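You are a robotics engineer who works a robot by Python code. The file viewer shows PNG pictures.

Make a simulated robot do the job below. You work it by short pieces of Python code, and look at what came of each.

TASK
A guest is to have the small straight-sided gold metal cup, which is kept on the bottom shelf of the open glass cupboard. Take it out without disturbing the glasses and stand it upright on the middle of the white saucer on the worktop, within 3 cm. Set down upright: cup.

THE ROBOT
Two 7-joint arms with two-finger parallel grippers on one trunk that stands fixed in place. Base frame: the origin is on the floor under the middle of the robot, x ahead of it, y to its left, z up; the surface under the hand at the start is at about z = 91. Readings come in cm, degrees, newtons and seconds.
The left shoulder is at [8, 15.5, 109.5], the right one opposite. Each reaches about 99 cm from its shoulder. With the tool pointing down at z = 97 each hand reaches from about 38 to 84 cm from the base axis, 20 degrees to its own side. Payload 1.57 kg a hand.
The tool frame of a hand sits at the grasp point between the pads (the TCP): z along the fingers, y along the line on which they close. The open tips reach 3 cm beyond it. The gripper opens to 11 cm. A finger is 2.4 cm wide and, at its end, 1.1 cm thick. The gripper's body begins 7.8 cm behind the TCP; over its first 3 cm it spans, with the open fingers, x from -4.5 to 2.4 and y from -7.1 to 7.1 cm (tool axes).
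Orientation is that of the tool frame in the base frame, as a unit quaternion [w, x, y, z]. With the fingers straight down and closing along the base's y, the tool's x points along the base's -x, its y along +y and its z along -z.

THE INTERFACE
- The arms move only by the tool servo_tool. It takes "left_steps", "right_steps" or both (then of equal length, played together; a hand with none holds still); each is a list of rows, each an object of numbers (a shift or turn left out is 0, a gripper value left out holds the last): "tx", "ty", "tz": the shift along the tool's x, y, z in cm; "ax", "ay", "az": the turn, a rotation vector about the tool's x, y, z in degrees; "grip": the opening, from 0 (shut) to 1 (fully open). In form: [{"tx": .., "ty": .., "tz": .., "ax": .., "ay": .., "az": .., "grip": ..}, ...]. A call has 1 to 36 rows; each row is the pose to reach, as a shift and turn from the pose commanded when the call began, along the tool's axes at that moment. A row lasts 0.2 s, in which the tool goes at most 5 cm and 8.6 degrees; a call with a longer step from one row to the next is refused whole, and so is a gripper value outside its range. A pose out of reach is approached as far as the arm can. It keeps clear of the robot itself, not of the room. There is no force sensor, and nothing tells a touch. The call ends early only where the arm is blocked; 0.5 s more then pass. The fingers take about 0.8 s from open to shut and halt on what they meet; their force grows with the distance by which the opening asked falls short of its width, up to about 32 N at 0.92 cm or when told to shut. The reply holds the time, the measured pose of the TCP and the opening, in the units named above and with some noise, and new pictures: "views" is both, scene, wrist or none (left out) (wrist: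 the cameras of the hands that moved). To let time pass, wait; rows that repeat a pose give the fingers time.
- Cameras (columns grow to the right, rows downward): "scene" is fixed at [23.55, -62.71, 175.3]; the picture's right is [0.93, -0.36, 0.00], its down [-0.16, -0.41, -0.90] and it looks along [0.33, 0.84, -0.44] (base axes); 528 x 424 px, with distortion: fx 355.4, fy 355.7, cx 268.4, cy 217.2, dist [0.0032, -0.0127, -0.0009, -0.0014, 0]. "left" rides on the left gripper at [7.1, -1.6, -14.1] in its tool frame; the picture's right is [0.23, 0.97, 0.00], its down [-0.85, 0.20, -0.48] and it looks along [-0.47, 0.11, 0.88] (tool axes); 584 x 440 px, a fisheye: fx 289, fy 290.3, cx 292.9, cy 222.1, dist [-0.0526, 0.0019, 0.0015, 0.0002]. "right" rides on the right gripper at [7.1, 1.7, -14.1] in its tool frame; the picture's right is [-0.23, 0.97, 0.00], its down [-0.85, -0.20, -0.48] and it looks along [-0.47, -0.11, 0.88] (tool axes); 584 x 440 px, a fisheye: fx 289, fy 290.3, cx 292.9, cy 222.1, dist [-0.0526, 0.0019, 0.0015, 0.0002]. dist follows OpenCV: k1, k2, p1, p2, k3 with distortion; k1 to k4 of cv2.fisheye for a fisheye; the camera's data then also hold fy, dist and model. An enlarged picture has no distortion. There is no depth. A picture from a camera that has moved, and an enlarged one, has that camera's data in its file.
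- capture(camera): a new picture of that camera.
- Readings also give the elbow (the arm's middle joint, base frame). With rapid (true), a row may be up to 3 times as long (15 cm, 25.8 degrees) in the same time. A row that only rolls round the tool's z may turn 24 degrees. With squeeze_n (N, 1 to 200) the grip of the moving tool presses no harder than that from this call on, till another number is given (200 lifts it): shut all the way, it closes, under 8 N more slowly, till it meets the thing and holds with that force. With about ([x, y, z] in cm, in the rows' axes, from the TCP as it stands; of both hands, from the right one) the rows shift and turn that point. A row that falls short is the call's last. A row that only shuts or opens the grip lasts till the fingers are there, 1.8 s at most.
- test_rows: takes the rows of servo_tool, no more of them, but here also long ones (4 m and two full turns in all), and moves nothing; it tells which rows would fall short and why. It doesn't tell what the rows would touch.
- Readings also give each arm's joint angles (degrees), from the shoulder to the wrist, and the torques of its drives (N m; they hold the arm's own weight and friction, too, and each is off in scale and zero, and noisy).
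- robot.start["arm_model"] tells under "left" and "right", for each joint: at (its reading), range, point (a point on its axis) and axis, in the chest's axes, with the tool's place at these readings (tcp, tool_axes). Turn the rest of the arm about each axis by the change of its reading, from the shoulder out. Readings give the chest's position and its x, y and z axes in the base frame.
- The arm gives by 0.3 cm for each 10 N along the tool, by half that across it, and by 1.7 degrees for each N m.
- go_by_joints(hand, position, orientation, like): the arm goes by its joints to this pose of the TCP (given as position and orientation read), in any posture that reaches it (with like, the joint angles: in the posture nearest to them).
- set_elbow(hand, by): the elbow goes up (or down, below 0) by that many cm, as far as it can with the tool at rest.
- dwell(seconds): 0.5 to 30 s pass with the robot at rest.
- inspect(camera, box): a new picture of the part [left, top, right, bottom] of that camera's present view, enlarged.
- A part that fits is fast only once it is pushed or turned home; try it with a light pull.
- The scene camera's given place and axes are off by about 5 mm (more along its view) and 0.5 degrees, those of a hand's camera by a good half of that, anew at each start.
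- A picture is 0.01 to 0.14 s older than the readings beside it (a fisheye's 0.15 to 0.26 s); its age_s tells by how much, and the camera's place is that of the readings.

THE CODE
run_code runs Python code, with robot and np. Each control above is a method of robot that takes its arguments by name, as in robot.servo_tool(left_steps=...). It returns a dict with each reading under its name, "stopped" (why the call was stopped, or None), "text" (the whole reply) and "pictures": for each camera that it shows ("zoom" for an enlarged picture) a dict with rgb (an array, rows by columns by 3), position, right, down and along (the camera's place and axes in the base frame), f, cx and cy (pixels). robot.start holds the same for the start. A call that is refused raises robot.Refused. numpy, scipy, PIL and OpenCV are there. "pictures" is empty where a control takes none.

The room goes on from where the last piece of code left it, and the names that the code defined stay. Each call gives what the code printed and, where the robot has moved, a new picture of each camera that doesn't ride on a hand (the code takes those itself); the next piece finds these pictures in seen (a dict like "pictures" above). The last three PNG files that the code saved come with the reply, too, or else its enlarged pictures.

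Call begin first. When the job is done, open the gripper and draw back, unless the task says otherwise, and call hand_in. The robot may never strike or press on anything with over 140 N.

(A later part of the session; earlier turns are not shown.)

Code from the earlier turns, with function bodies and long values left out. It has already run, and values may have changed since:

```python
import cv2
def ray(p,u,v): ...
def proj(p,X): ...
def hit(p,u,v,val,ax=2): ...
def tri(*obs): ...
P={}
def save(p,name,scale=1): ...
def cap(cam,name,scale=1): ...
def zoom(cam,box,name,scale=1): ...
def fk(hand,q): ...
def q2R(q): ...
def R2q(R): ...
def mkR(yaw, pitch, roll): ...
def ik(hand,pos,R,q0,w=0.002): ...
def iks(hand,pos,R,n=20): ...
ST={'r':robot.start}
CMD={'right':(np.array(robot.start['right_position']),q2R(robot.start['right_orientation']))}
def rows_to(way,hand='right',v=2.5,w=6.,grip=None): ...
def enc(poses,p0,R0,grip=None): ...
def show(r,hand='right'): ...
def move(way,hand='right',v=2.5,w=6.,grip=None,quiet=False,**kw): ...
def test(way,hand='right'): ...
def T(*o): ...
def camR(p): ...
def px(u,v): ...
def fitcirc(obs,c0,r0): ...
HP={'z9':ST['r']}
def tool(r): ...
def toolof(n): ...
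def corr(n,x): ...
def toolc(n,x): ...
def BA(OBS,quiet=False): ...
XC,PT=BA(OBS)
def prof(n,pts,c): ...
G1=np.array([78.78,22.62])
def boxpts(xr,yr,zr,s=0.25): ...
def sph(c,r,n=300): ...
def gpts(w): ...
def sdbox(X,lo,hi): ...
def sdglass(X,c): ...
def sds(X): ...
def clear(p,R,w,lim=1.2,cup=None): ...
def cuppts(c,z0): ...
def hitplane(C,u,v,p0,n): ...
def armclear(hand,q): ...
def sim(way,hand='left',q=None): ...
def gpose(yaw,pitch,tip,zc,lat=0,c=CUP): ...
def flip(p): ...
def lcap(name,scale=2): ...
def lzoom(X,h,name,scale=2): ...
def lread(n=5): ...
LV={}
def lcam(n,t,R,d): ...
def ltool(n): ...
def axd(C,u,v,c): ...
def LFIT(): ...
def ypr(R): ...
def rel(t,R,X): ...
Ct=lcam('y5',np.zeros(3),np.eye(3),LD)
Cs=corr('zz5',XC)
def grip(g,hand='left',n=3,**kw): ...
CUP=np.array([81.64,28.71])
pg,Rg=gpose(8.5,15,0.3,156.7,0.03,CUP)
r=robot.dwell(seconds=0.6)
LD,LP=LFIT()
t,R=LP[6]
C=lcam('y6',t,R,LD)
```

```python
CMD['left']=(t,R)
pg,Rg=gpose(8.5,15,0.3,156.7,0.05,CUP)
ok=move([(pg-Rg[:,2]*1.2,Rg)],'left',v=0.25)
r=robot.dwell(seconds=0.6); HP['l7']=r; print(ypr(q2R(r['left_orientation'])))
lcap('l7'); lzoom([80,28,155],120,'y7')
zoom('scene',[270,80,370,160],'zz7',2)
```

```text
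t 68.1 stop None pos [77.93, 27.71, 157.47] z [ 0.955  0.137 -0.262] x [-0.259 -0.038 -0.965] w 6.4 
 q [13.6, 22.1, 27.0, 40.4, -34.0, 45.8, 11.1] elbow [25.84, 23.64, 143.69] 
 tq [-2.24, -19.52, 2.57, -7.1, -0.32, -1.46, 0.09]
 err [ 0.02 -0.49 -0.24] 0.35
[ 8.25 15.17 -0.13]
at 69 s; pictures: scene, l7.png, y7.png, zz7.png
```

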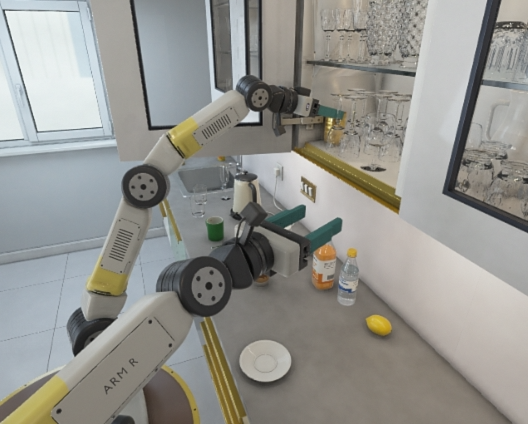

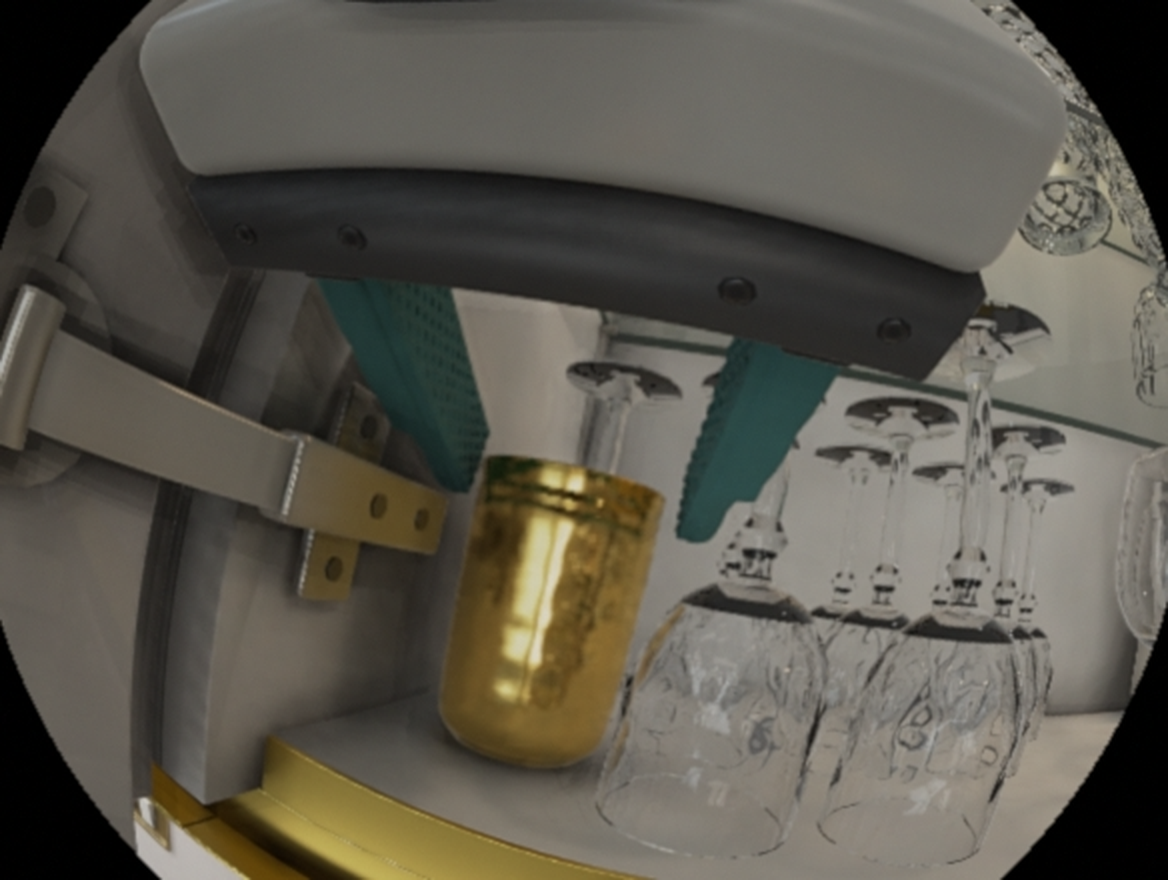

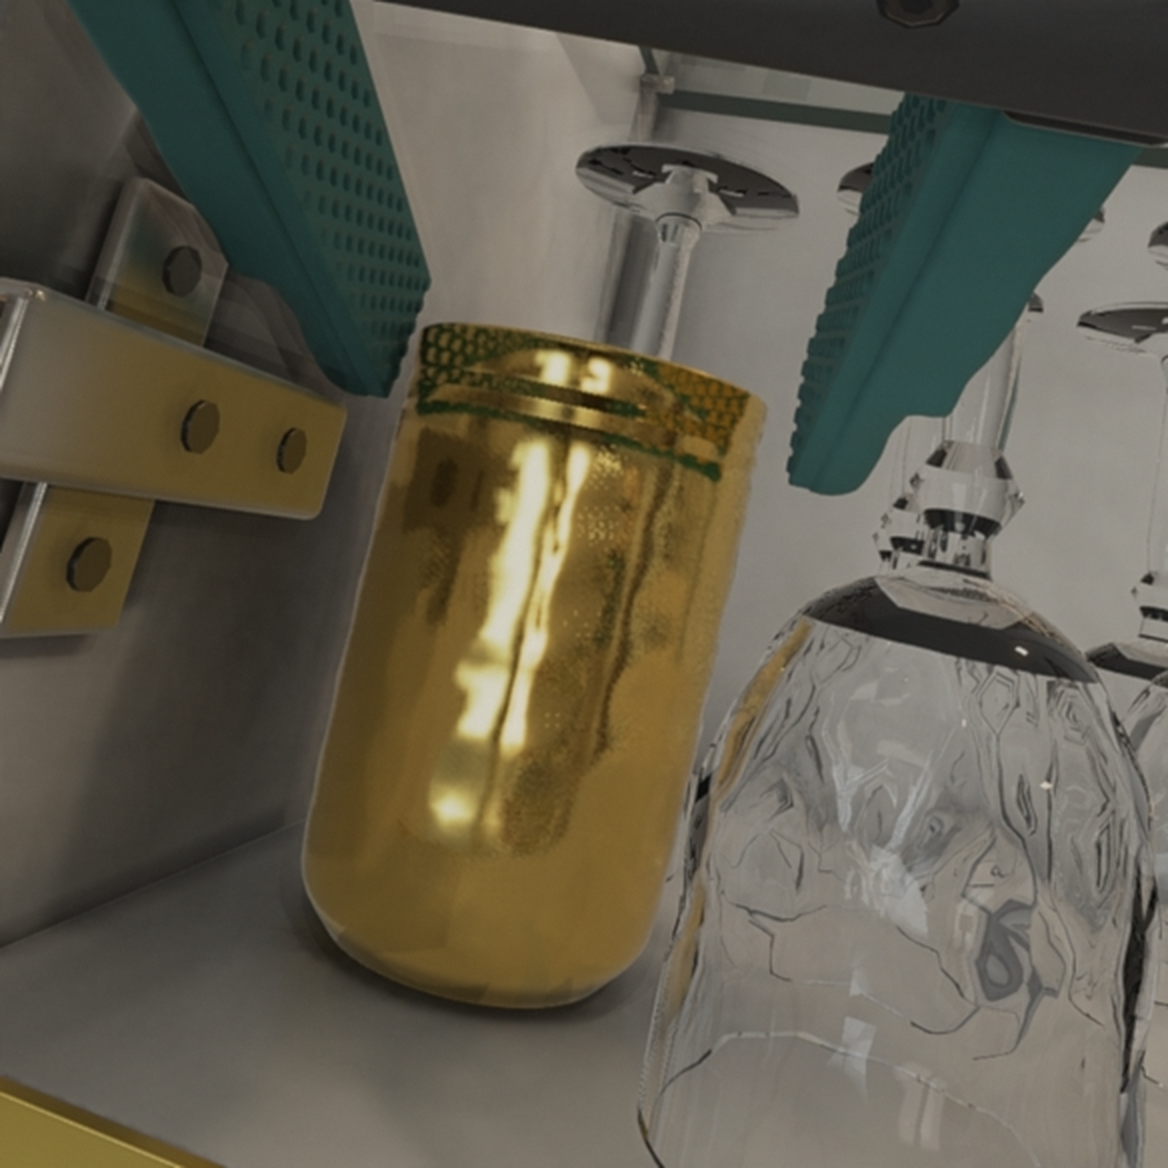

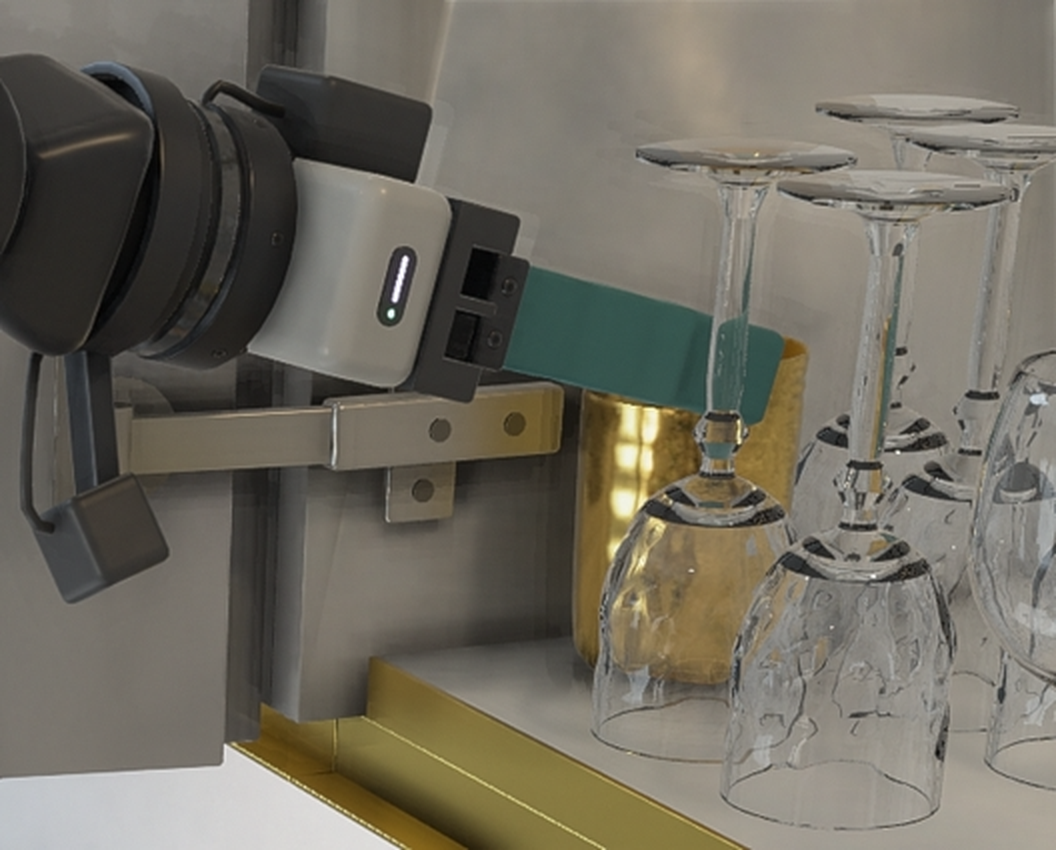

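```python
LV[7]=[('y7','A',182,271),('y7','B',90,564),('y7','C',201,426),('y7','D',292,450),('y7','G1',968,491),('y7','G0foot',688,185),('y7','hingeEndTop',346,406),
('l7','doorT',41,206),('l7','shelfc',270,737),('l7','G2',969,570)]
LD,LP=LFIT()
for g in LP: print(g,LP[g][0].round(2),ypr(LP[g][1]))
t,R=LP[7]; C=lcam('y7',t,R,LD); print('cmd',CMD['left'][0].round(2))
print('cup',[np.round(axd(C,u,v,CUP),2).tolist() for u,v in [(422,328),(767,404),(366,560),(722,615),(303,860),(660,890)]])
print('G1',[np.round(axd(C,u,v,G1),2).tolist() for u,v in [(639,1115),(949,425),(1006,425),(912,480),(1025,500)]])
print('cup in tool',rel(t,R,[*CUP,156.7]),'stem',rel(t,R,[*G1,157.5]))
print(clear(t,R,6.4,1.5),clear(t+R[:,2]*1.2,R,6.4,1.5))
def shift(a,b,box):
    u0,v0,u1,v1=[k//2 for k in box]; g=lambda n:cv2.cvtColor(P[n]['rgb'],cv2.COLOR_RGB2GRAY).astype(np.float32)
    W=np.eye(2,3,dtype=np.float32); A=g(a)[v0:v1,u0:u1];B=g(b)[v0:v1,u0:u1]
    cc,W=cv2.findTransformECC(A,B,W,cv2.MOTION_TRANSLATION); return (W[:,2]*108/P[a]['f']).round(3),round(cc,3)
print('foot shift cm',shift('zz6','zz7',(625,130,780,200)),'bowl',shift('zz6','zz7',(585,690,720,775)))
```

```text
mount [0.25 0.48 0.62 0.35 0.19 0.68] tip [1.26 3.37 2.89]
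[[ 0.01  0.11  0.01 -0.18 -0.08  0.24]
 [-0.27  0.23  0.03 -0.3  -0.05  0.17]
 [-0.19  0.25  0.01 -0.19  0.07  0.13]
 [-0.09  0.24  0.01 -0.33 -0.09  0.38]]
res [-0.1  0.5 -0.2  0.5 -0.1 -0.  -0.2 -0.5  0.6  0.4  0.5 -0.4 -0.4 -0.6
  0.5  0.6  0.1 -0.3  0.1 -0.6  0.3  0.5 -0.3  0.1 -0.4  1.  -0.2  0.2
  0.3  0.2 -2.3 -0.6 -0.3 -0.3  0.3  0.2  0.2  0.   0.1 -0.4 -0.3 -0.
  0.4  0.2  0.6  0.6 -0.1  0.5 -0.6 -0.4 -0.7 -0.5  0.3 -0.2  0.1 -0.6
  0.  -0.2  0.8  0.6 -0.3 -0.5  0.2  2.1 -0.4  0.5  0.3  0.3 -0.8 -0.
 -0.2 -0.2  0.5  0.  -1.3  0.1 -0.1  0.1 -0.2 -0.6  0.2  0.   0.3 -0.2
  0.4 -0.2 -0.5  1.4 -0.   0.8  0.3  0.4 -0.9 -0.4 -0.8  0.2  0.3  0.1
  0.6 -0.3 -0.1 -0.1 -1.1 -0.3 -0.3 -0.9  0.2  0.1  0.3 -0.3  0.5 -0.4
 -0.4  1.5 -0.3  0.5  0.3  0.2 -1.6 -0.1  0.2  0.  -0.7 -0.1]
4 [ 64.19  25.71 161.37] [ 8.81 14.9   0.53]
5 [ 72.19  27.47 159.3 ] [ 8.66 14.77 -0.13]
6 [ 76.19  28.02 158.31] [ 8.26 15.28 -0.42]
7 [ 77.87  27.92 157.68] [ 8.42 15.05  0.37]
cmd [ 77.91  28.2  157.71]
cup [[3.04, 157.07], [3.02, 157.01], [3.01, 153.18], [2.88, 153.49], [2.84, 148.69], [2.67, 149.3]]
G1 [[2.87, 147.75], [0.36, 156.67], [0.36, 156.79], [0.74, 155.85], [0.7, 155.85]]
cup in tool [-0.05  0.23  3.97] stem [ 0.1  -5.38  0.17]
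{'R-wall': 0.58, 'R-hinge': 0.25, 'L-G1': 0.16, 'B-door': 1.01} {'R-wall': 0.41, 'R-hinge': 0.25, 'L-G1': 0.09, 'B-wall': 1.2, 'B-door': 0.98}
foot shift cm (array([0.002, 0.001], dtype=float32), 0.996) bowl (array([-0.002, -0.002], dtype=float32), 0.995)
at 69 s; pictures: none, as the robot has not moved
```

```python
def autotrack(prev,new,n0,n1,keys,tp,Rp,hw=14):
    # follow landmarks from one enlarged picture to the next
    out=[]; g=lambda n:cv2.cvtColor(P[n]['rgb'],cv2.COLOR_RGB2GRAY)
    A,B=g(n0),g(n1); t0,R0=LP[prev]
    for n,k,u,v in LV[prev]:
        if n!=n0 or k not in keys: continue
        a=px(u,v); b=a+proj(lcam(n1,tp,Rp,LD),PT[k])-proj(lcam(n0,t0,R0,LD),PT[k])
        T=cv2.getRectSubPix(A,(2*hw+1,2*hw+1),tuple(map(float,a))).astype(np.float32); S=cv2.getRectSubPix(B,(2*hw+41,2*hw+41),tuple(map(float,b))).astype(np.float32)
        M=cv2.matchTemplate(S,T,cv2.TM_CCOEFF_NORMED); j,i=np.unravel_index(M.argmax(),M.shape)
        if M.max()<0.6 or not(0<i<40 and 0<j<40): continue
        di=.5*(M[j,i-1]-M[j,i+1])/(M[j,i-1]-2*M[j,i]+M[j,i+1]); dj=.5*(M[j-1,i]-M[j+1,i])/(M[j-1,i]-2*M[j,i]+M[j+1,i])
        q=b+[i+di-20,j+dj-20]; out.append((n1,k,round(q[0]*2+.5,1),round(q[1]*2+.5,1)))
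    return out
def look(prev,new,w=6.4):
    global LD,LP
    r=robot.dwell(seconds=0.6); HP['l%d'%new]=r
    lzoom([80,28,155],120,'y%d'%new); zoom('scene',[270,80,370,160],'zz%d'%new,2)
    t0,R0=LP[prev]; ta,Ra=ltool('y%d'%prev); tb,Rb=ltool('y%d'%new)
    LV[new]=autotrack(prev,new,'y%d'%prev,'y%d'%new,['A','B','C','D','G1','G0foot','hingeEndTop'],t0+tb-ta,R0)
    print(LV[new])
    import io,contextlib
    with contextlib.redirect_stdout(io.StringIO()): LD,LP=LFIT()
    t,R=LP[new]; print('pose',t.round(2),ypr(R),'reading',r['left_position'],'cmd',CMD['left'][0].round(2))
    print('cup in tool',rel(t,R,[*CUP,156.7]),'stem',rel(t,R,[*G1,157.5]),clear(t,R,w,1.5))
    print('glass shift cm',shift('zz6','zz%d'%new,(625,130,780,200)),shift('zz6','zz%d'%new,(585,690,720,775)))
    return t,R
CMD['left']=(t,R)
ok=move([(pg-Rg[:,2]*1.2-Rg[:,1]*0.02,Rg)],'left',v=0.1)
t,R=look(7,8)
```

```text
t 69.5 stop None pos [77.95, 28.09, 157.44] z [ 0.955  0.137 -0.262] x [-0.258 -0.051 -0.965] w 6.4 
 q [14.2, 22.0, 27.1, 40.7, -33.4, 45.2, 11.3] elbow [25.73, 23.27, 143.99] 
 tq [-2.27, -19.75, 3.27, -7.17, -0.25, -1.46, 0.05]
 err [ 0.04 -0.09 -0.27] 0.81
[('y8', 'A', np.float64(180.9), np.float64(269.5)), ('y8', 'B', np.float64(84.7), np.float64(564.0)), ('y8', 'C', np.float64(198.3), np.float64(425.8)), ('y8', 'D', np.float64(287.8), np.float64(451.3)), ('y8', 'G1', np.float64(971.5), np.float64(501.3)), ('y8', 'G0foot', np.float64(683.3), np.float64(190.6)), ('y8', 'hingeEndTop', np.float64(339.1), np.float64(413.9))]
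pose [ 77.96  28.19 157.61] [ 8.15 14.98 -0.28] reading [77.94, 28.1, 157.46] cmd [ 77.91  28.18 157.71]
cup in tool [-0.08 -0.01  3.83] stem [ 0.13 -5.63  0.05] {'R-wall': 0.3, 'R-hinge': 0.01, 'R-door': 1.43, 'L-G1': 0.4, 'B-door': 0.7}
glass shift cm (array([ 0.   , -0.001], dtype=float32), 0.999) (array([-0.006, -0.002], dtype=float32), 0.987)
at 70 s; pictures: scene, y8.png, zz8.png
```

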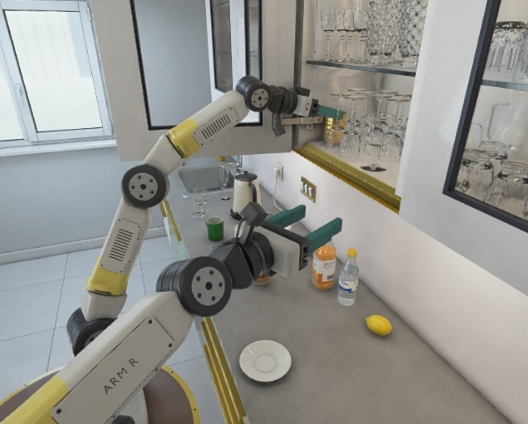

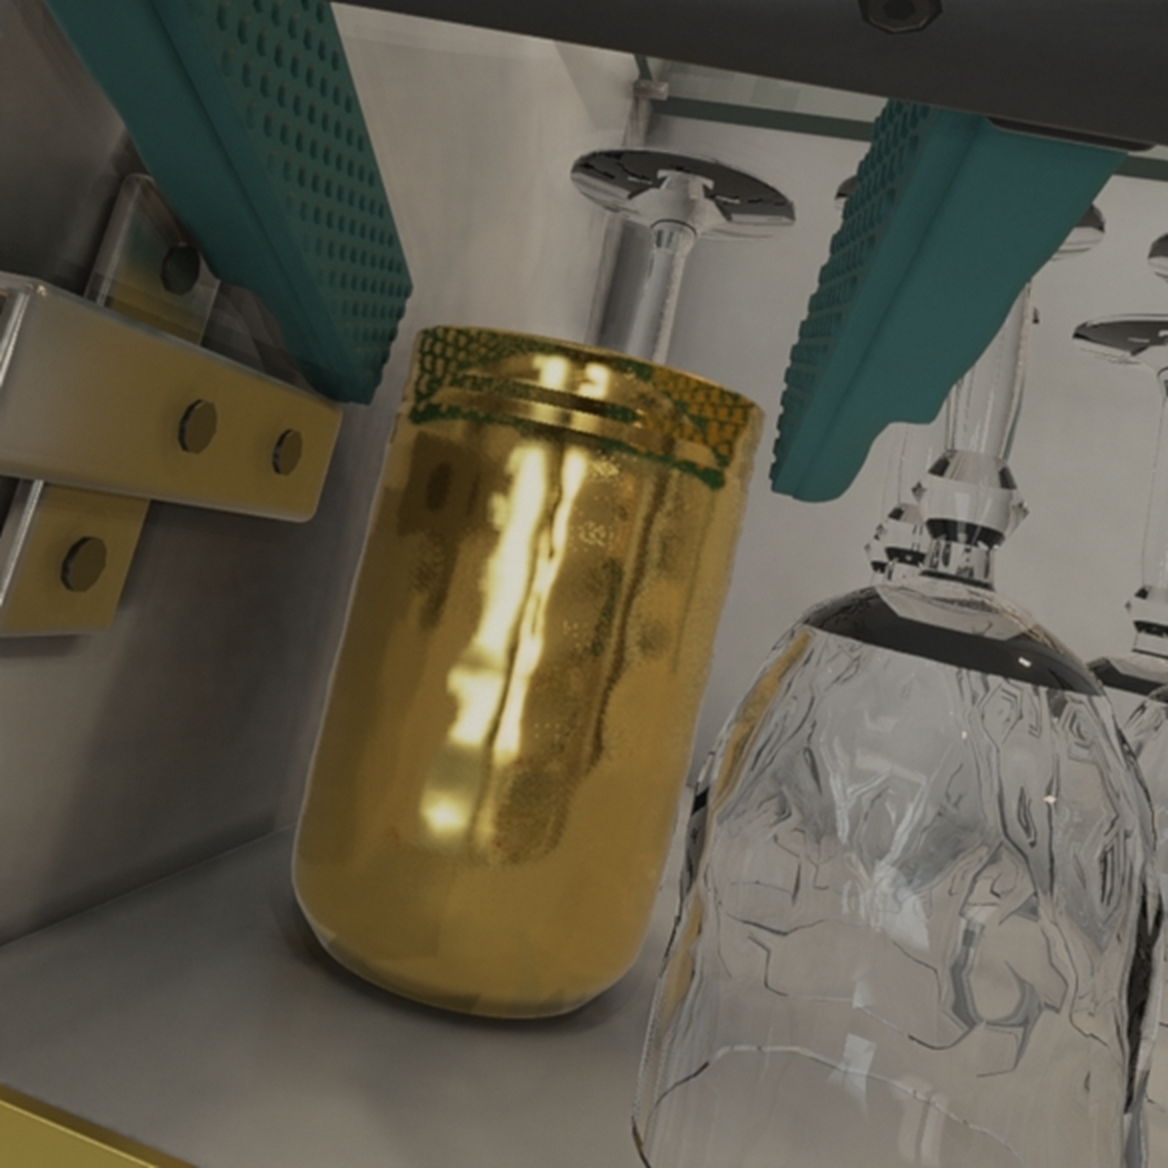

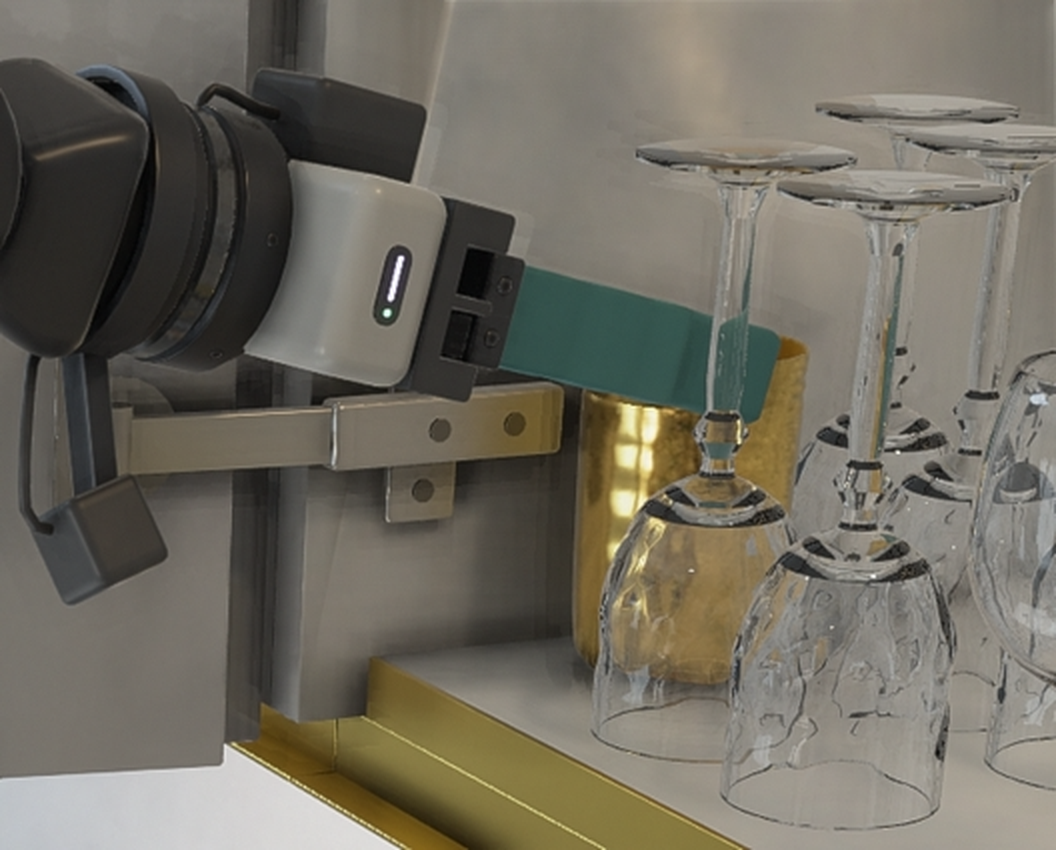

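```python
CMD['left']=(t,CMD['left'][1])
ok=move([(pg-Rg[:,2]*0.55,Rg)],'left',v=0.15)
t,R=look(8,9)
```

```text
t 71.4 stop None pos [78.44, 28.27, 157.5] z [ 0.956  0.136 -0.26 ] x [-0.255 -0.049 -0.966] w 6.39 
 q [13.4, 23.5, 27.0, 38.3, -33.8, 46.1, 10.7] elbow [26.75, 23.81, 143.07] 
 tq [-1.38, -18.43, 1.96, -7.52, -0.58, -1.21, 0.04]
 err [-0.09 -0.03 -0.04] 0.74
[('y9', 'A', np.float64(158.3), np.float64(257.3)), ('y9', 'B', np.float64(55.8), np.float64(564.5)), ('y9', 'C', np.float64(174.0), np.float64(419.4)), ('y9', 'D', np.float64(269.5), np.float64(447.1)), ('y9', 'G1', np.float64(980.5), np.float64(497.0)), ('y9', 'G0foot', np.float64(677.0), np.float64(180.8)), ('y9', 'hingeEndTop', np.float64(324.3), np.float64(410.8))]
pose [ 78.52  28.35 157.58] [ 8.36 15.05 -0.23] reading [78.45, 28.28, 157.48] cmd [ 78.53  28.3  157.54]
cup in tool [ 0.04 -0.1   3.26] stem [ 0.25 -5.71 -0.54] {'R-wall': 0.14, 'R-hinge': -0.05, 'R-door': 1.39, 'L-G1': 0.46, 'B-door': 0.66}
glass shift cm (array([ 0.001, -0.003], dtype=float32), 0.992) (array([-0.004, -0.003], dtype=float32), 0.994)
at 72 s; pictures: scene, y9.png, zz9.png
```

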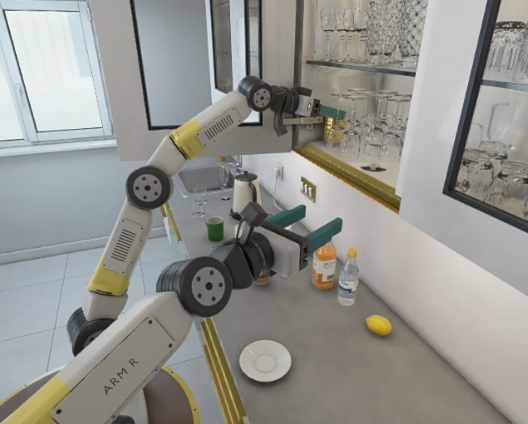

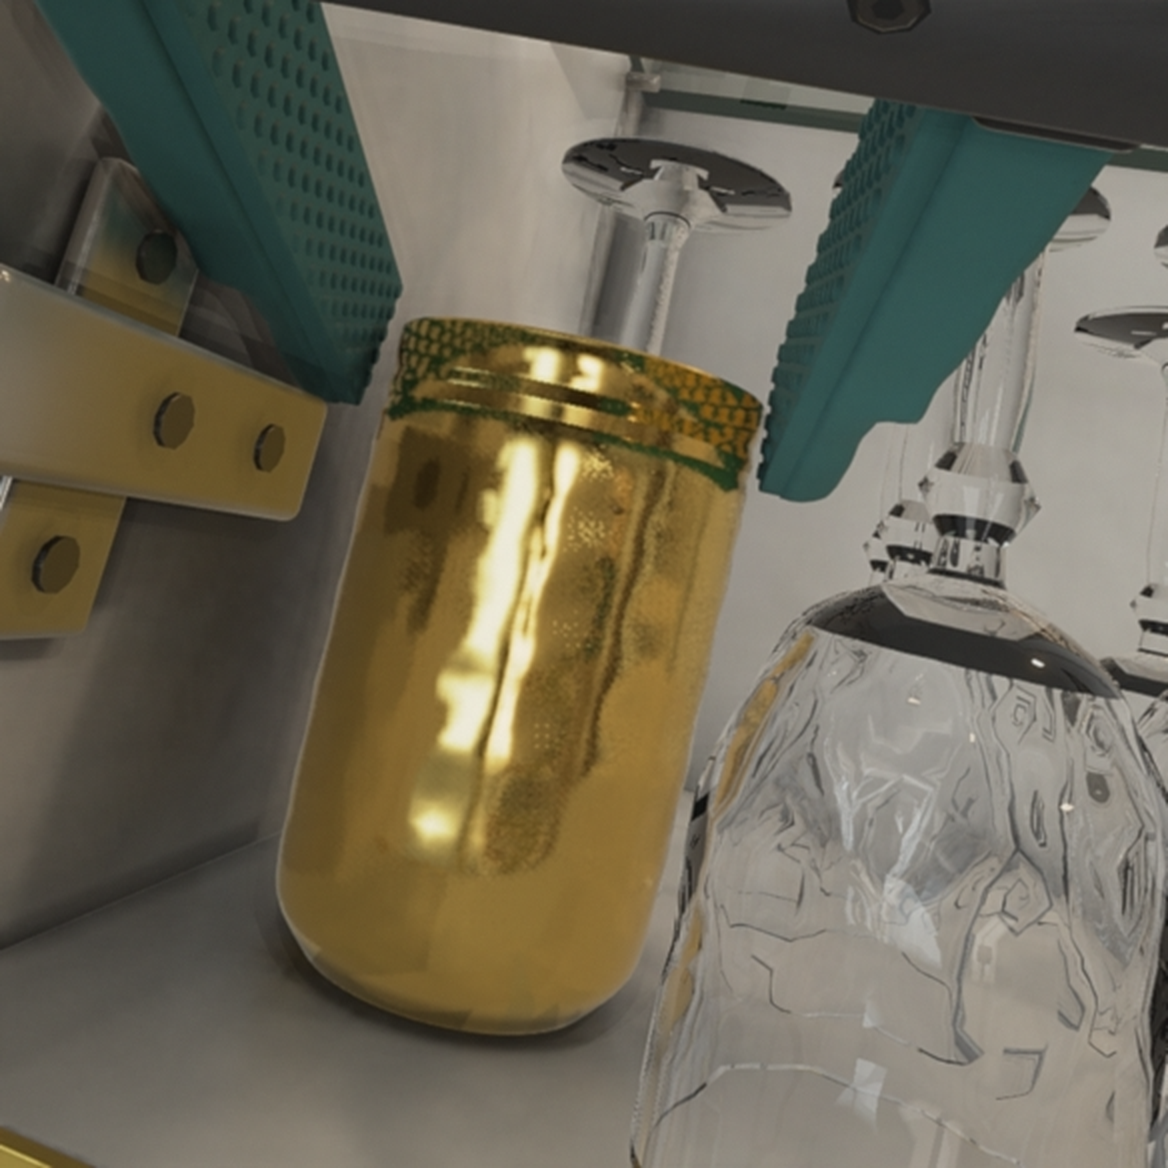

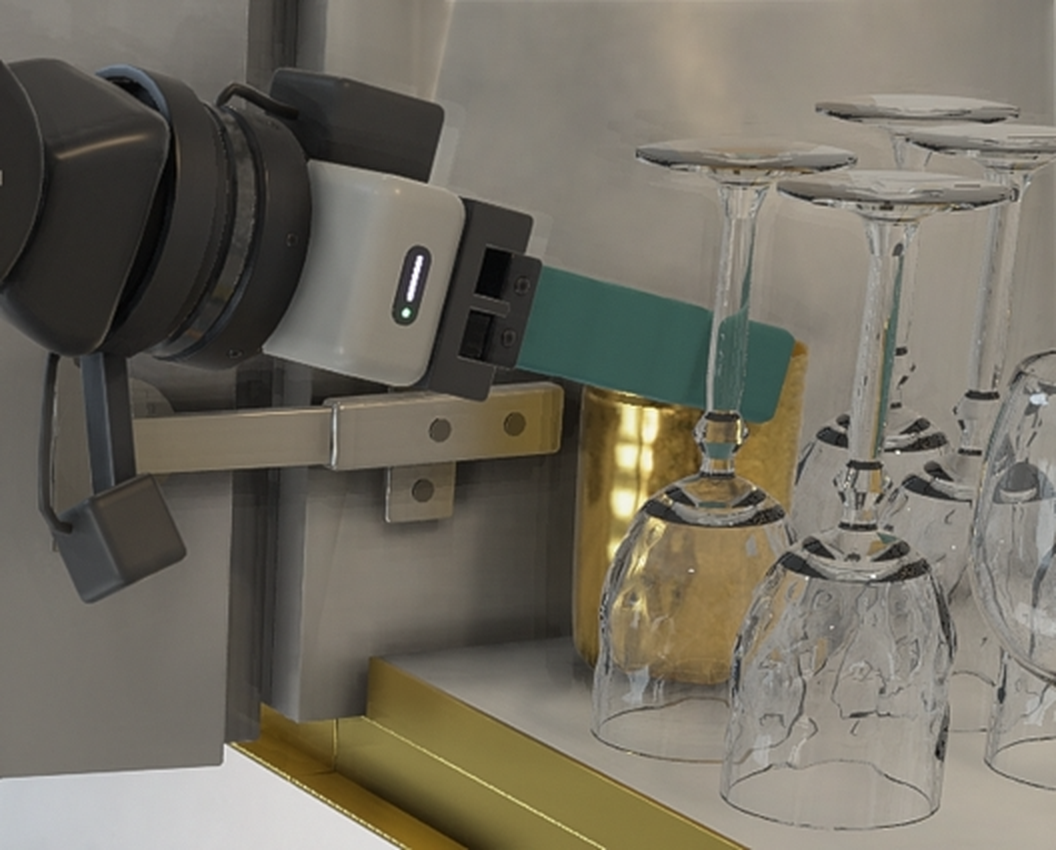

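```python
CMD['left']=(t,CMD['left'][1])
pg,Rg=gpose(8.5,15,0.6,156.6,0.0,CUP); print(pg,clear(pg,Rg,6.4,1.5))
ok=move([(pg,Rg)],'left',v=0.15)
t,R=look(9,10)
```

```text
[ 79.34724168  28.36734497 157.22116571] {'R-wall': 0.12, 'R-hinge': 0.04, 'L-G1': 0.29, 'B-wall': 0.78, 'B-hinge': 1.42, 'B-door': 0.69}
t 73.6 stop None pos [79.39, 28.33, 157.04] z [ 0.955  0.137 -0.262] x [-0.258 -0.048 -0.965] w 6.38 
 q [12.4, 25.4, 26.7, 35.6, -34.3, 46.8, 10.1] elbow [27.96, 23.35, 142.34] 
 tq [-1.69, -20.3, 2.91, -7.39, -0.3, -1.54, -0.03]
 err [ 0.04 -0.04 -0.18] 0.66
[('y10', 'A', np.float64(120.8), np.float64(252.1)), ('y10', 'B', np.float64(10.5), np.float64(576.2)), ('y10', 'C', np.float64(134.2), np.float64(420.9)), ('y10', 'D', np.float64(243.0), np.float64(459.2)), ('y10', 'G1', np.float64(1013.6), np.float64(513.9)), ('y10', 'G0foot', np.float64(682.6), np.float64(191.6)), ('y10', 'hingeEndTop', np.float64(276.9), np.float64(410.0))]
pose [ 79.41  28.45 157.23] [ 8.41 15.06 -0.51] reading [79.39, 28.33, 157.06] cmd [ 79.35  28.37 157.22]
cup in tool [-0.07 -0.07  2.3 ] stem [ 0.17 -5.68 -1.5 ] {'R-wall': 0.03, 'R-hinge': -0.02, 'L-G1': 0.37, 'B-wall': 0.67, 'B-hinge': 1.39, 'B-door': 0.58}
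glass shift cm (array([0.001, 0.   ], dtype=float32), 0.998) (array([-0.007, -0.004], dtype=float32), 0.985)
at 74 s; pictures: scene, y10.png, zz10.png
```

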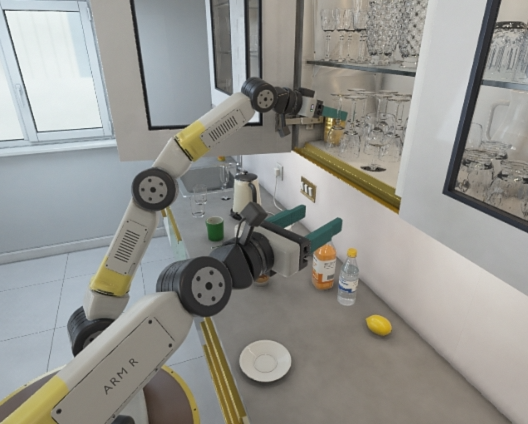

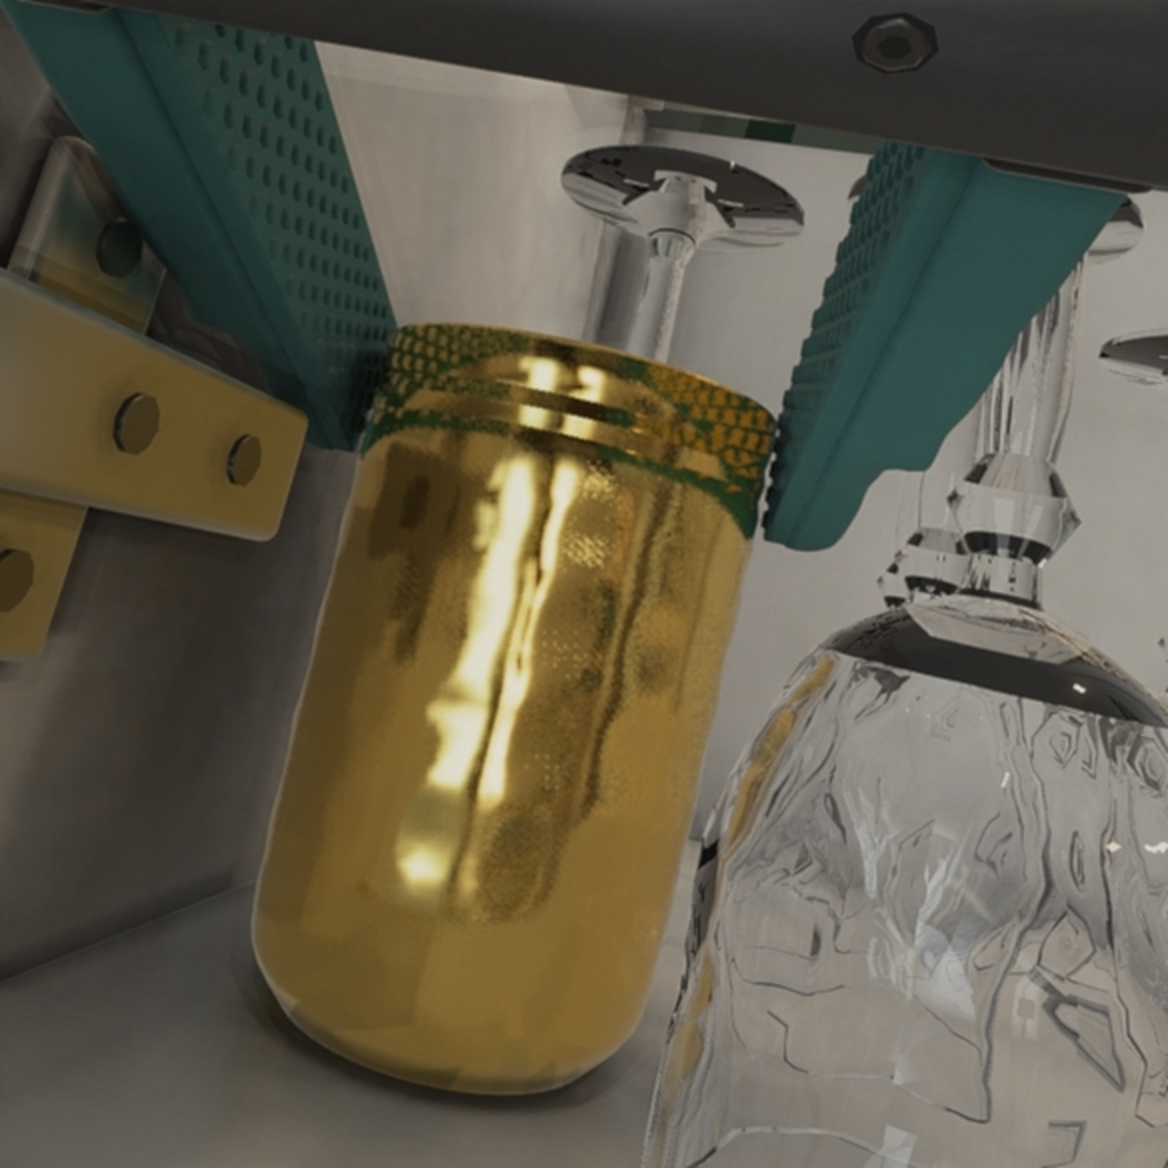

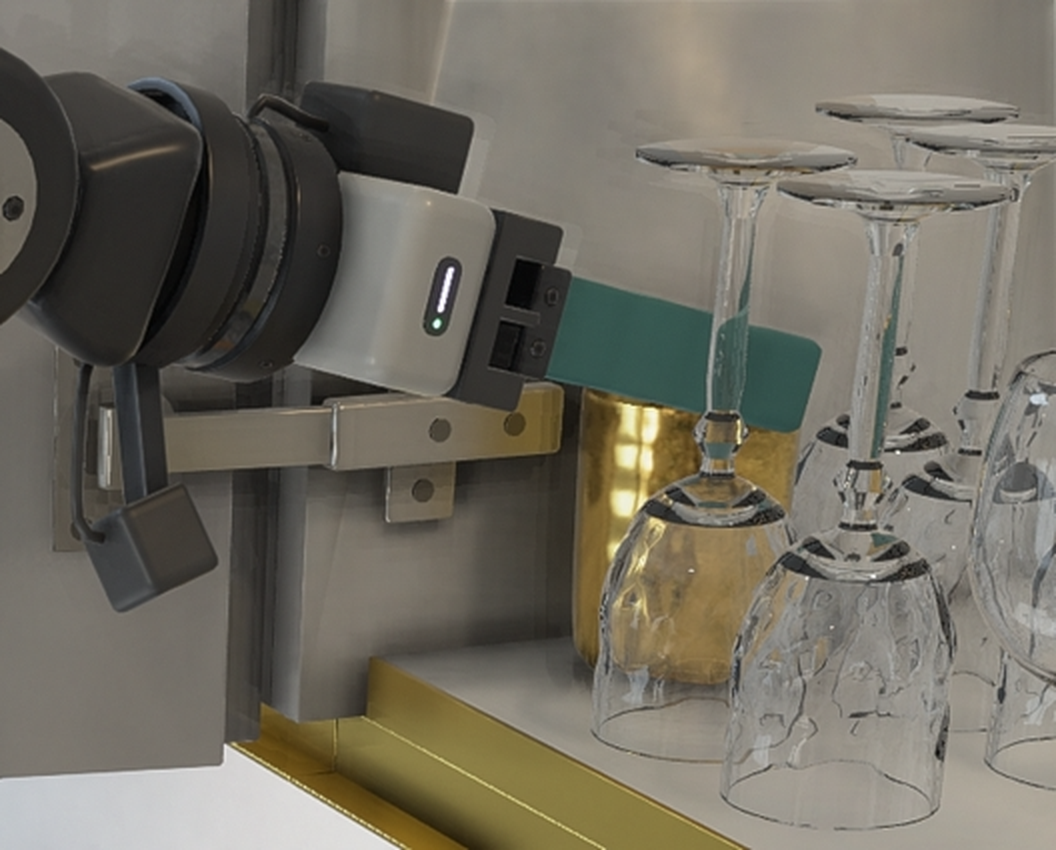

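```python
r=grip(0.0,n=6,squeeze_n=20); show(r,'left')
LV[10]=[o for o in LV[10] if o[1] not in('hingeEndTop','B')]
LV[10]=[('y10','A',121,250),('y10','C',137,423),('y10','D',245,460),('y10','G1',1015,513),('y10','G0foot',683,193),('y10','hingeEndTop',308,416)]
import io,contextlib
with contextlib.redirect_stdout(io.StringIO()): LD,LP=LFIT()
t,R=look(10,11,6.05)
TG,RG=t,R
for d in [(0,0,0),(0,0,1.5),(0,0,2.4),(-1,0,2.7),(-2,0,3),(-3,0,3.2),(-4,0,3.5),(-5.5,-.1,3.9),(-7,-.3,4),(-9,-.8,4),(-12,-3,4),(-16,-6,4)]:
    d=np.array(d,float); print(d,clear(t+d,R,6.05,1.5,cuppts(CUP+d[:2],147.9+d[2])),ik('left',t+d,R,r['left_joint angles'])[0].round(0)[3])
```

```text
width 5.83 None
t 76.1 stop None pos [79.42, 28.3, 157.17] z [ 0.956  0.136 -0.261] x [-0.256 -0.049 -0.965] w 5.83 
 q [12.3, 25.4, 26.7, 35.5, -34.3, 46.9, 10.1] elbow [27.96, 23.35, 142.34] 
 tq [-2.16, -18.29, 2.46, -6.31, -0.26, -1.0, 0.01]
[('y11', 'A', np.float64(121.9), np.float64(255.8)), ('y11', 'C', np.float64(141.7), np.float64(423.0)), ('y11', 'D', np.float64(248.9), np.float64(459.2)), ('y11', 'G1', np.float64(1016.3), np.float64(512.0)), ('y11', 'G0foot', np.float64(684.2), np.float64(191.3)), ('y11', 'hingeEndTop', np.float64(311.1), np.float64(415.8))]
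pose [ 79.41  28.5  157.29] [ 8.49 15.07 -0.31] reading [79.42, 28.3, 157.17] cmd [ 79.35  28.37 157.22]
cup in tool [-0.01 -0.12  2.31] stem [ 0.21 -5.73 -1.49] {'R-wall': 0.16, 'R-hinge': 0.09, 'L-G1': 0.6, 'B-wall': 0.66, 'B-hinge': 1.47, 'B-door': 0.55}
glass shift cm (array([ 0.001, -0.001], dtype=float32), 0.998) (array([-0.006, -0.004], dtype=float32), 0.983)
[0. 0. 0.] {'R-wall': 0.16, 'R-hinge': 0.09, 'L-G1': 0.6, 'B-wall': 0.66, 'B-hinge': 1.47, 'B-door': 0.55, 'cup-wall': 1.44, 'cup-hinge': 0.83, 'cup-shelf': 0.0, 'cup-G1': 0.99, 'cup-G0': 1.04} 33.0
[0.  0.  1.5] {'R-wall': 0.16, 'R-hinge': 0.76, 'L-G1': 0.66, 'B-wall': 0.66, 'B-door': 0.55, 'cup-wall': 1.44, 'cup-hinge': 0.86, 'cup-G1': 1.04, 'cup-G0': 1.09} 20.0
[0.  0.  2.4] {'R-wall': 0.16, 'L-G1': 0.46, 'B-wall': 0.66, 'B-door': 0.55, 'cup-wall': 1.44, 'cup-hinge': 0.88, 'cup-G1': 1.11, 'cup-G0': 1.15} 12.0
[-1.   0.   2.7] {'R-wall': 0.16, 'R-door': 1.42, 'L-G1': 0.44, 'B-door': 0.5, 'cup-wall': 1.44, 'cup-hinge': 0.4, 'cup-G1': 0.8} 12.0
[-2.  0.  3.] {'R-wall': 0.16, 'R-door': 1.26, 'L-G1': 0.44, 'B-door': 0.37, 'cup-wall': 1.44, 'cup-hinge': 0.19, 'cup-G1': 0.65} 23.0
[-3.   0.   3.2] {'R-wall': 0.16, 'R-door': 1.11, 'L-G1': 0.52, 'B-door': 0.5, 'cup-wall': 1.44, 'cup-hinge': 0.17, 'cup-G1': 0.63} 29.0
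[-4.   0.   3.5] {'R-wall': 0.16, 'R-door': 0.96, 'L-G1': 0.52, 'B-door': 0.63, 'cup-wall': 1.44, 'cup-hinge': 0.18, 'cup-G1': 0.8} 32.0
[-5.5 -0.1  3.9] {'R-wall': 0.26, 'R-door': 0.84, 'L-G1': 0.76, 'B-door': 0.92, 'cup-hinge': 0.29, 'cup-G1': 1.23} 37.0
[-7.  -0.3  4. ] {'R-wall': 0.46, 'R-door': 0.82, 'L-G1': 1.05, 'B-door': 1.31, 'cup-hinge': 0.49} 42.0
[-9.  -0.8  4. ] {'R-wall': 0.96, 'R-door': 1.05, 'cup-hinge': 0.99} 49.0
[-12.  -3.   4.] {} 57.0
[-16.  -6.   4.] {} 65.0
at 77 s; pictures: scene, y11.png, zz11.png
```

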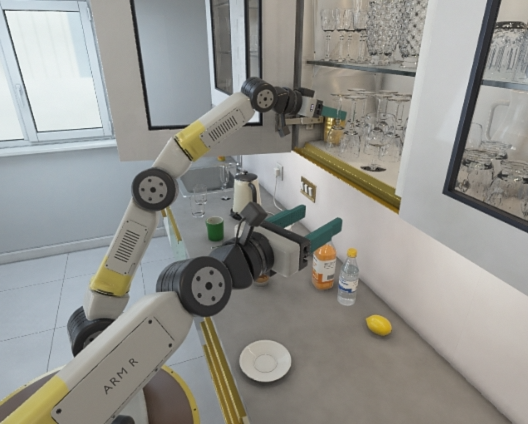

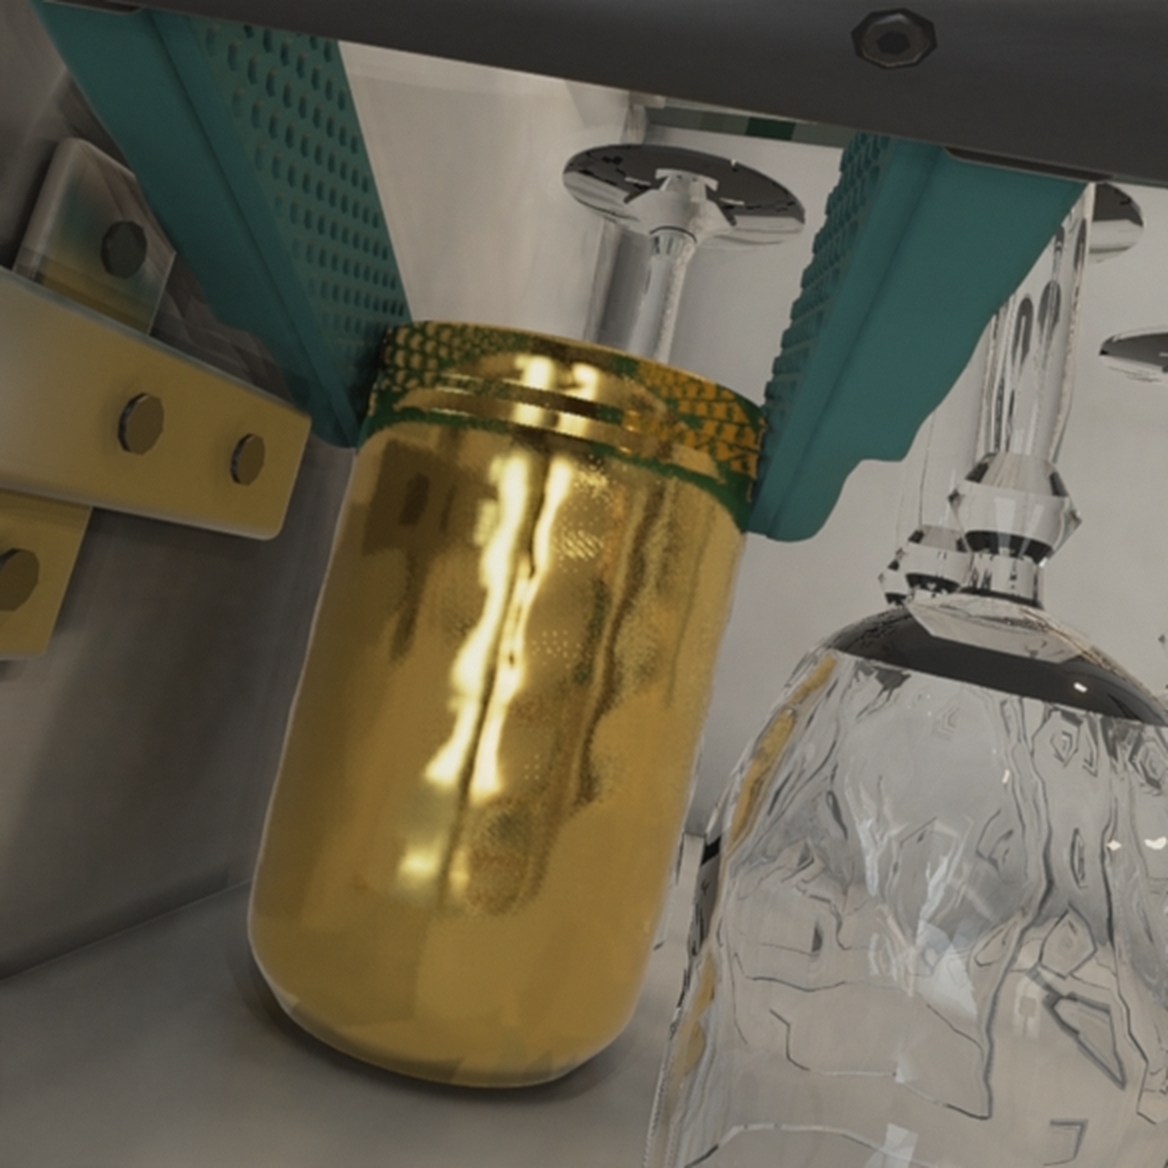

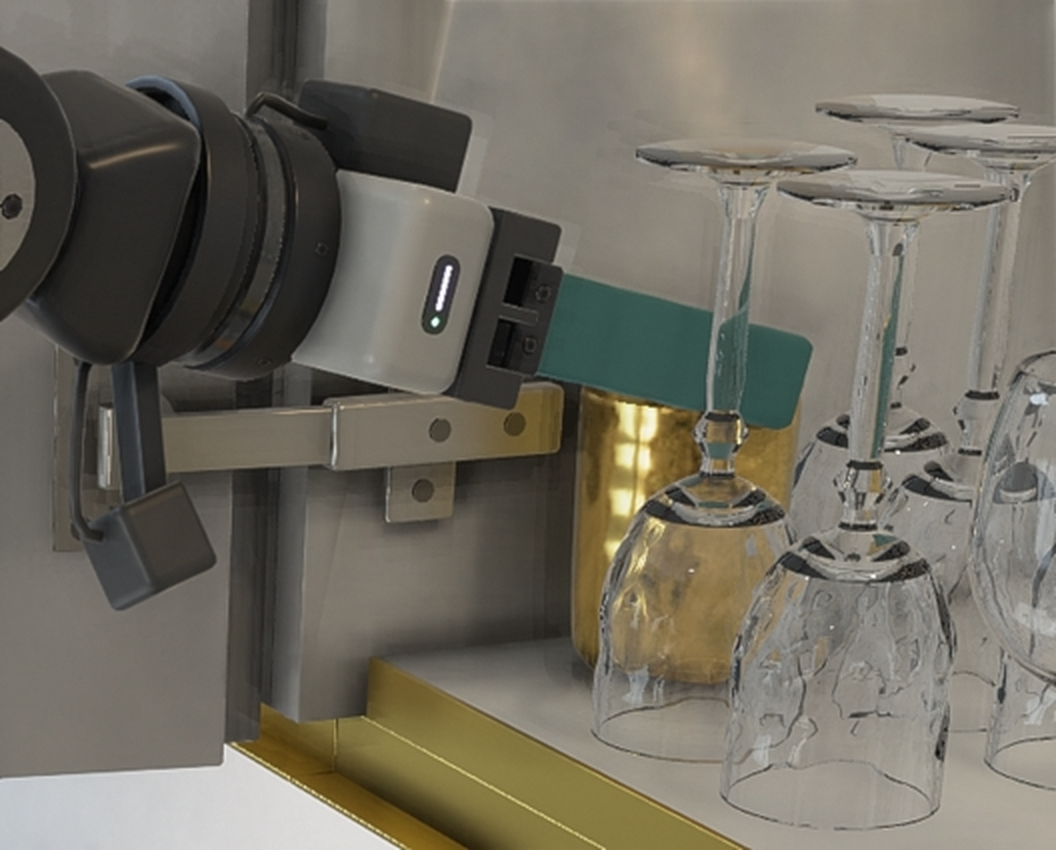

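```python
CUPT=np.array([0,0,2.33])   # cup axis at the grasp, tool frame
def cupnow(t,R):
    c=t+R@CUPT; return c[:2], c[2]-(156.69-147.9)
print(cupnow(TG,RG))
def full(t,R):
    c,z=cupnow(t,R); return clear(t,R,5.95,1.0,cuppts(c,z))
for d in [(-.3,-.05,.8),(-1,-.12,1.5),(-2,-.15,2.3),(-3,-.15,3.0),(-4,-.15,3.4),(-5.5,-.25,3.8),(-7,-.5,4)]:
    d=np.array(d,float); print(d,full(TG+d,RG),ik('left',TG+d,RG,r['left_joint angles'])[0].round(0)[3])
CMD['left']=(TG,CMD['left'][1]); Rc_=CMD['left'][1]
ok=move([(TG+[-.3,-.05,.8],Rc_)],'left',v=0.15)
t,R=look(11,12,5.95); print(full(t,R),cupnow(t,R))
```

```text
(array([81.63411681, 28.83532819]), np.float64(147.89342615749112))
[-0.3  -0.05  0.8 ] {'R-wall': 0.26, 'R-hinge': 0.17, 'L-G1': 0.7, 'B-wall': 0.96, 'B-door': 0.6, 'cup-hinge': 0.61, 'cup-shelf': 0.79, 'cup-G1': 0.95} 30.0
[-1.   -0.12  1.5 ] {'R-wall': 0.33, 'R-hinge': 0.5, 'L-G1': 0.74, 'B-door': 0.62, 'cup-hinge': 0.37, 'cup-G1': 0.69} 29.0
[-2.   -0.15  2.3 ] {'R-wall': 0.36, 'L-G1': 0.97, 'B-door': 0.52, 'cup-hinge': 0.2, 'cup-G1': 0.51} 30.0
[-3.   -0.15  3.  ] {'R-wall': 0.36, 'L-G1': 0.7, 'B-door': 0.65, 'cup-hinge': 0.2, 'cup-G1': 0.57} 30.0
[-4.   -0.15  3.4 ] {'R-wall': 0.36, 'L-G1': 0.59, 'B-door': 0.77, 'cup-hinge': 0.21, 'cup-G1': 0.75} 33.0
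[-5.5  -0.25  3.8 ] {'R-wall': 0.46, 'L-G1': 0.82, 'cup-hinge': 0.32} 38.0
[-7.  -0.5  4. ] {'R-wall': 0.71, 'cup-hinge': 0.57} 42.0
t 78.2 stop None pos [78.93, 28.4, 157.94] z [ 0.954  0.137 -0.265] x [-0.261 -0.048 -0.964] w 5.83 
 q [11.6, 25.9, 26.7, 33.1, -34.3, 48.8, 9.2] elbow [28.26, 23.3, 142.65] 
 tq [-2.84, -21.38, 2.81, -7.18, -0.32, -1.65, 0.12]
 err [-0.18 -0.05 -0.15] 0.71
[('y12', 'A', np.float64(140.2), np.float64(260.6)), ('y12', 'C', np.float64(158.8), np.float64(425.8)), ('y12', 'D', np.float64(262.2), np.float64(449.6)), ('y12', 'G1', np.float64(995.1), np.float64(502.2)), ('y12', 'G0foot', np.float64(682.0), np.float64(168.8))]
pose [ 79.03  28.45 157.93] [ 8.49 15.29 -0.19] reading [78.95, 28.37, 157.92] cmd [ 79.11  28.45 158.09]
cup in tool [ 0.5  -0.13  2.85] stem [ 0.73 -5.73 -0.96] {'R-wall': 0.26, 'R-hinge': 0.14, 'L-G1': 0.71, 'B-wall': 1.01, 'B-door': 0.61}
glass shift cm (array([0.003, 0.001], dtype=float32), 0.995) (array([-0.004,  0.001], dtype=float32), 0.982)
{'R-wall': 0.26, 'R-hinge': 0.14, 'L-G1': 0.71, 'B-door': 0.61, 'cup-hinge': 0.57, 'cup-shelf': 0.63, 'cup-G1': 0.92} (array([81.25618182, 28.78306361]), np.float64(148.52638159726422))
at 79 s; pictures: scene, y12.png, zz12.png
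```

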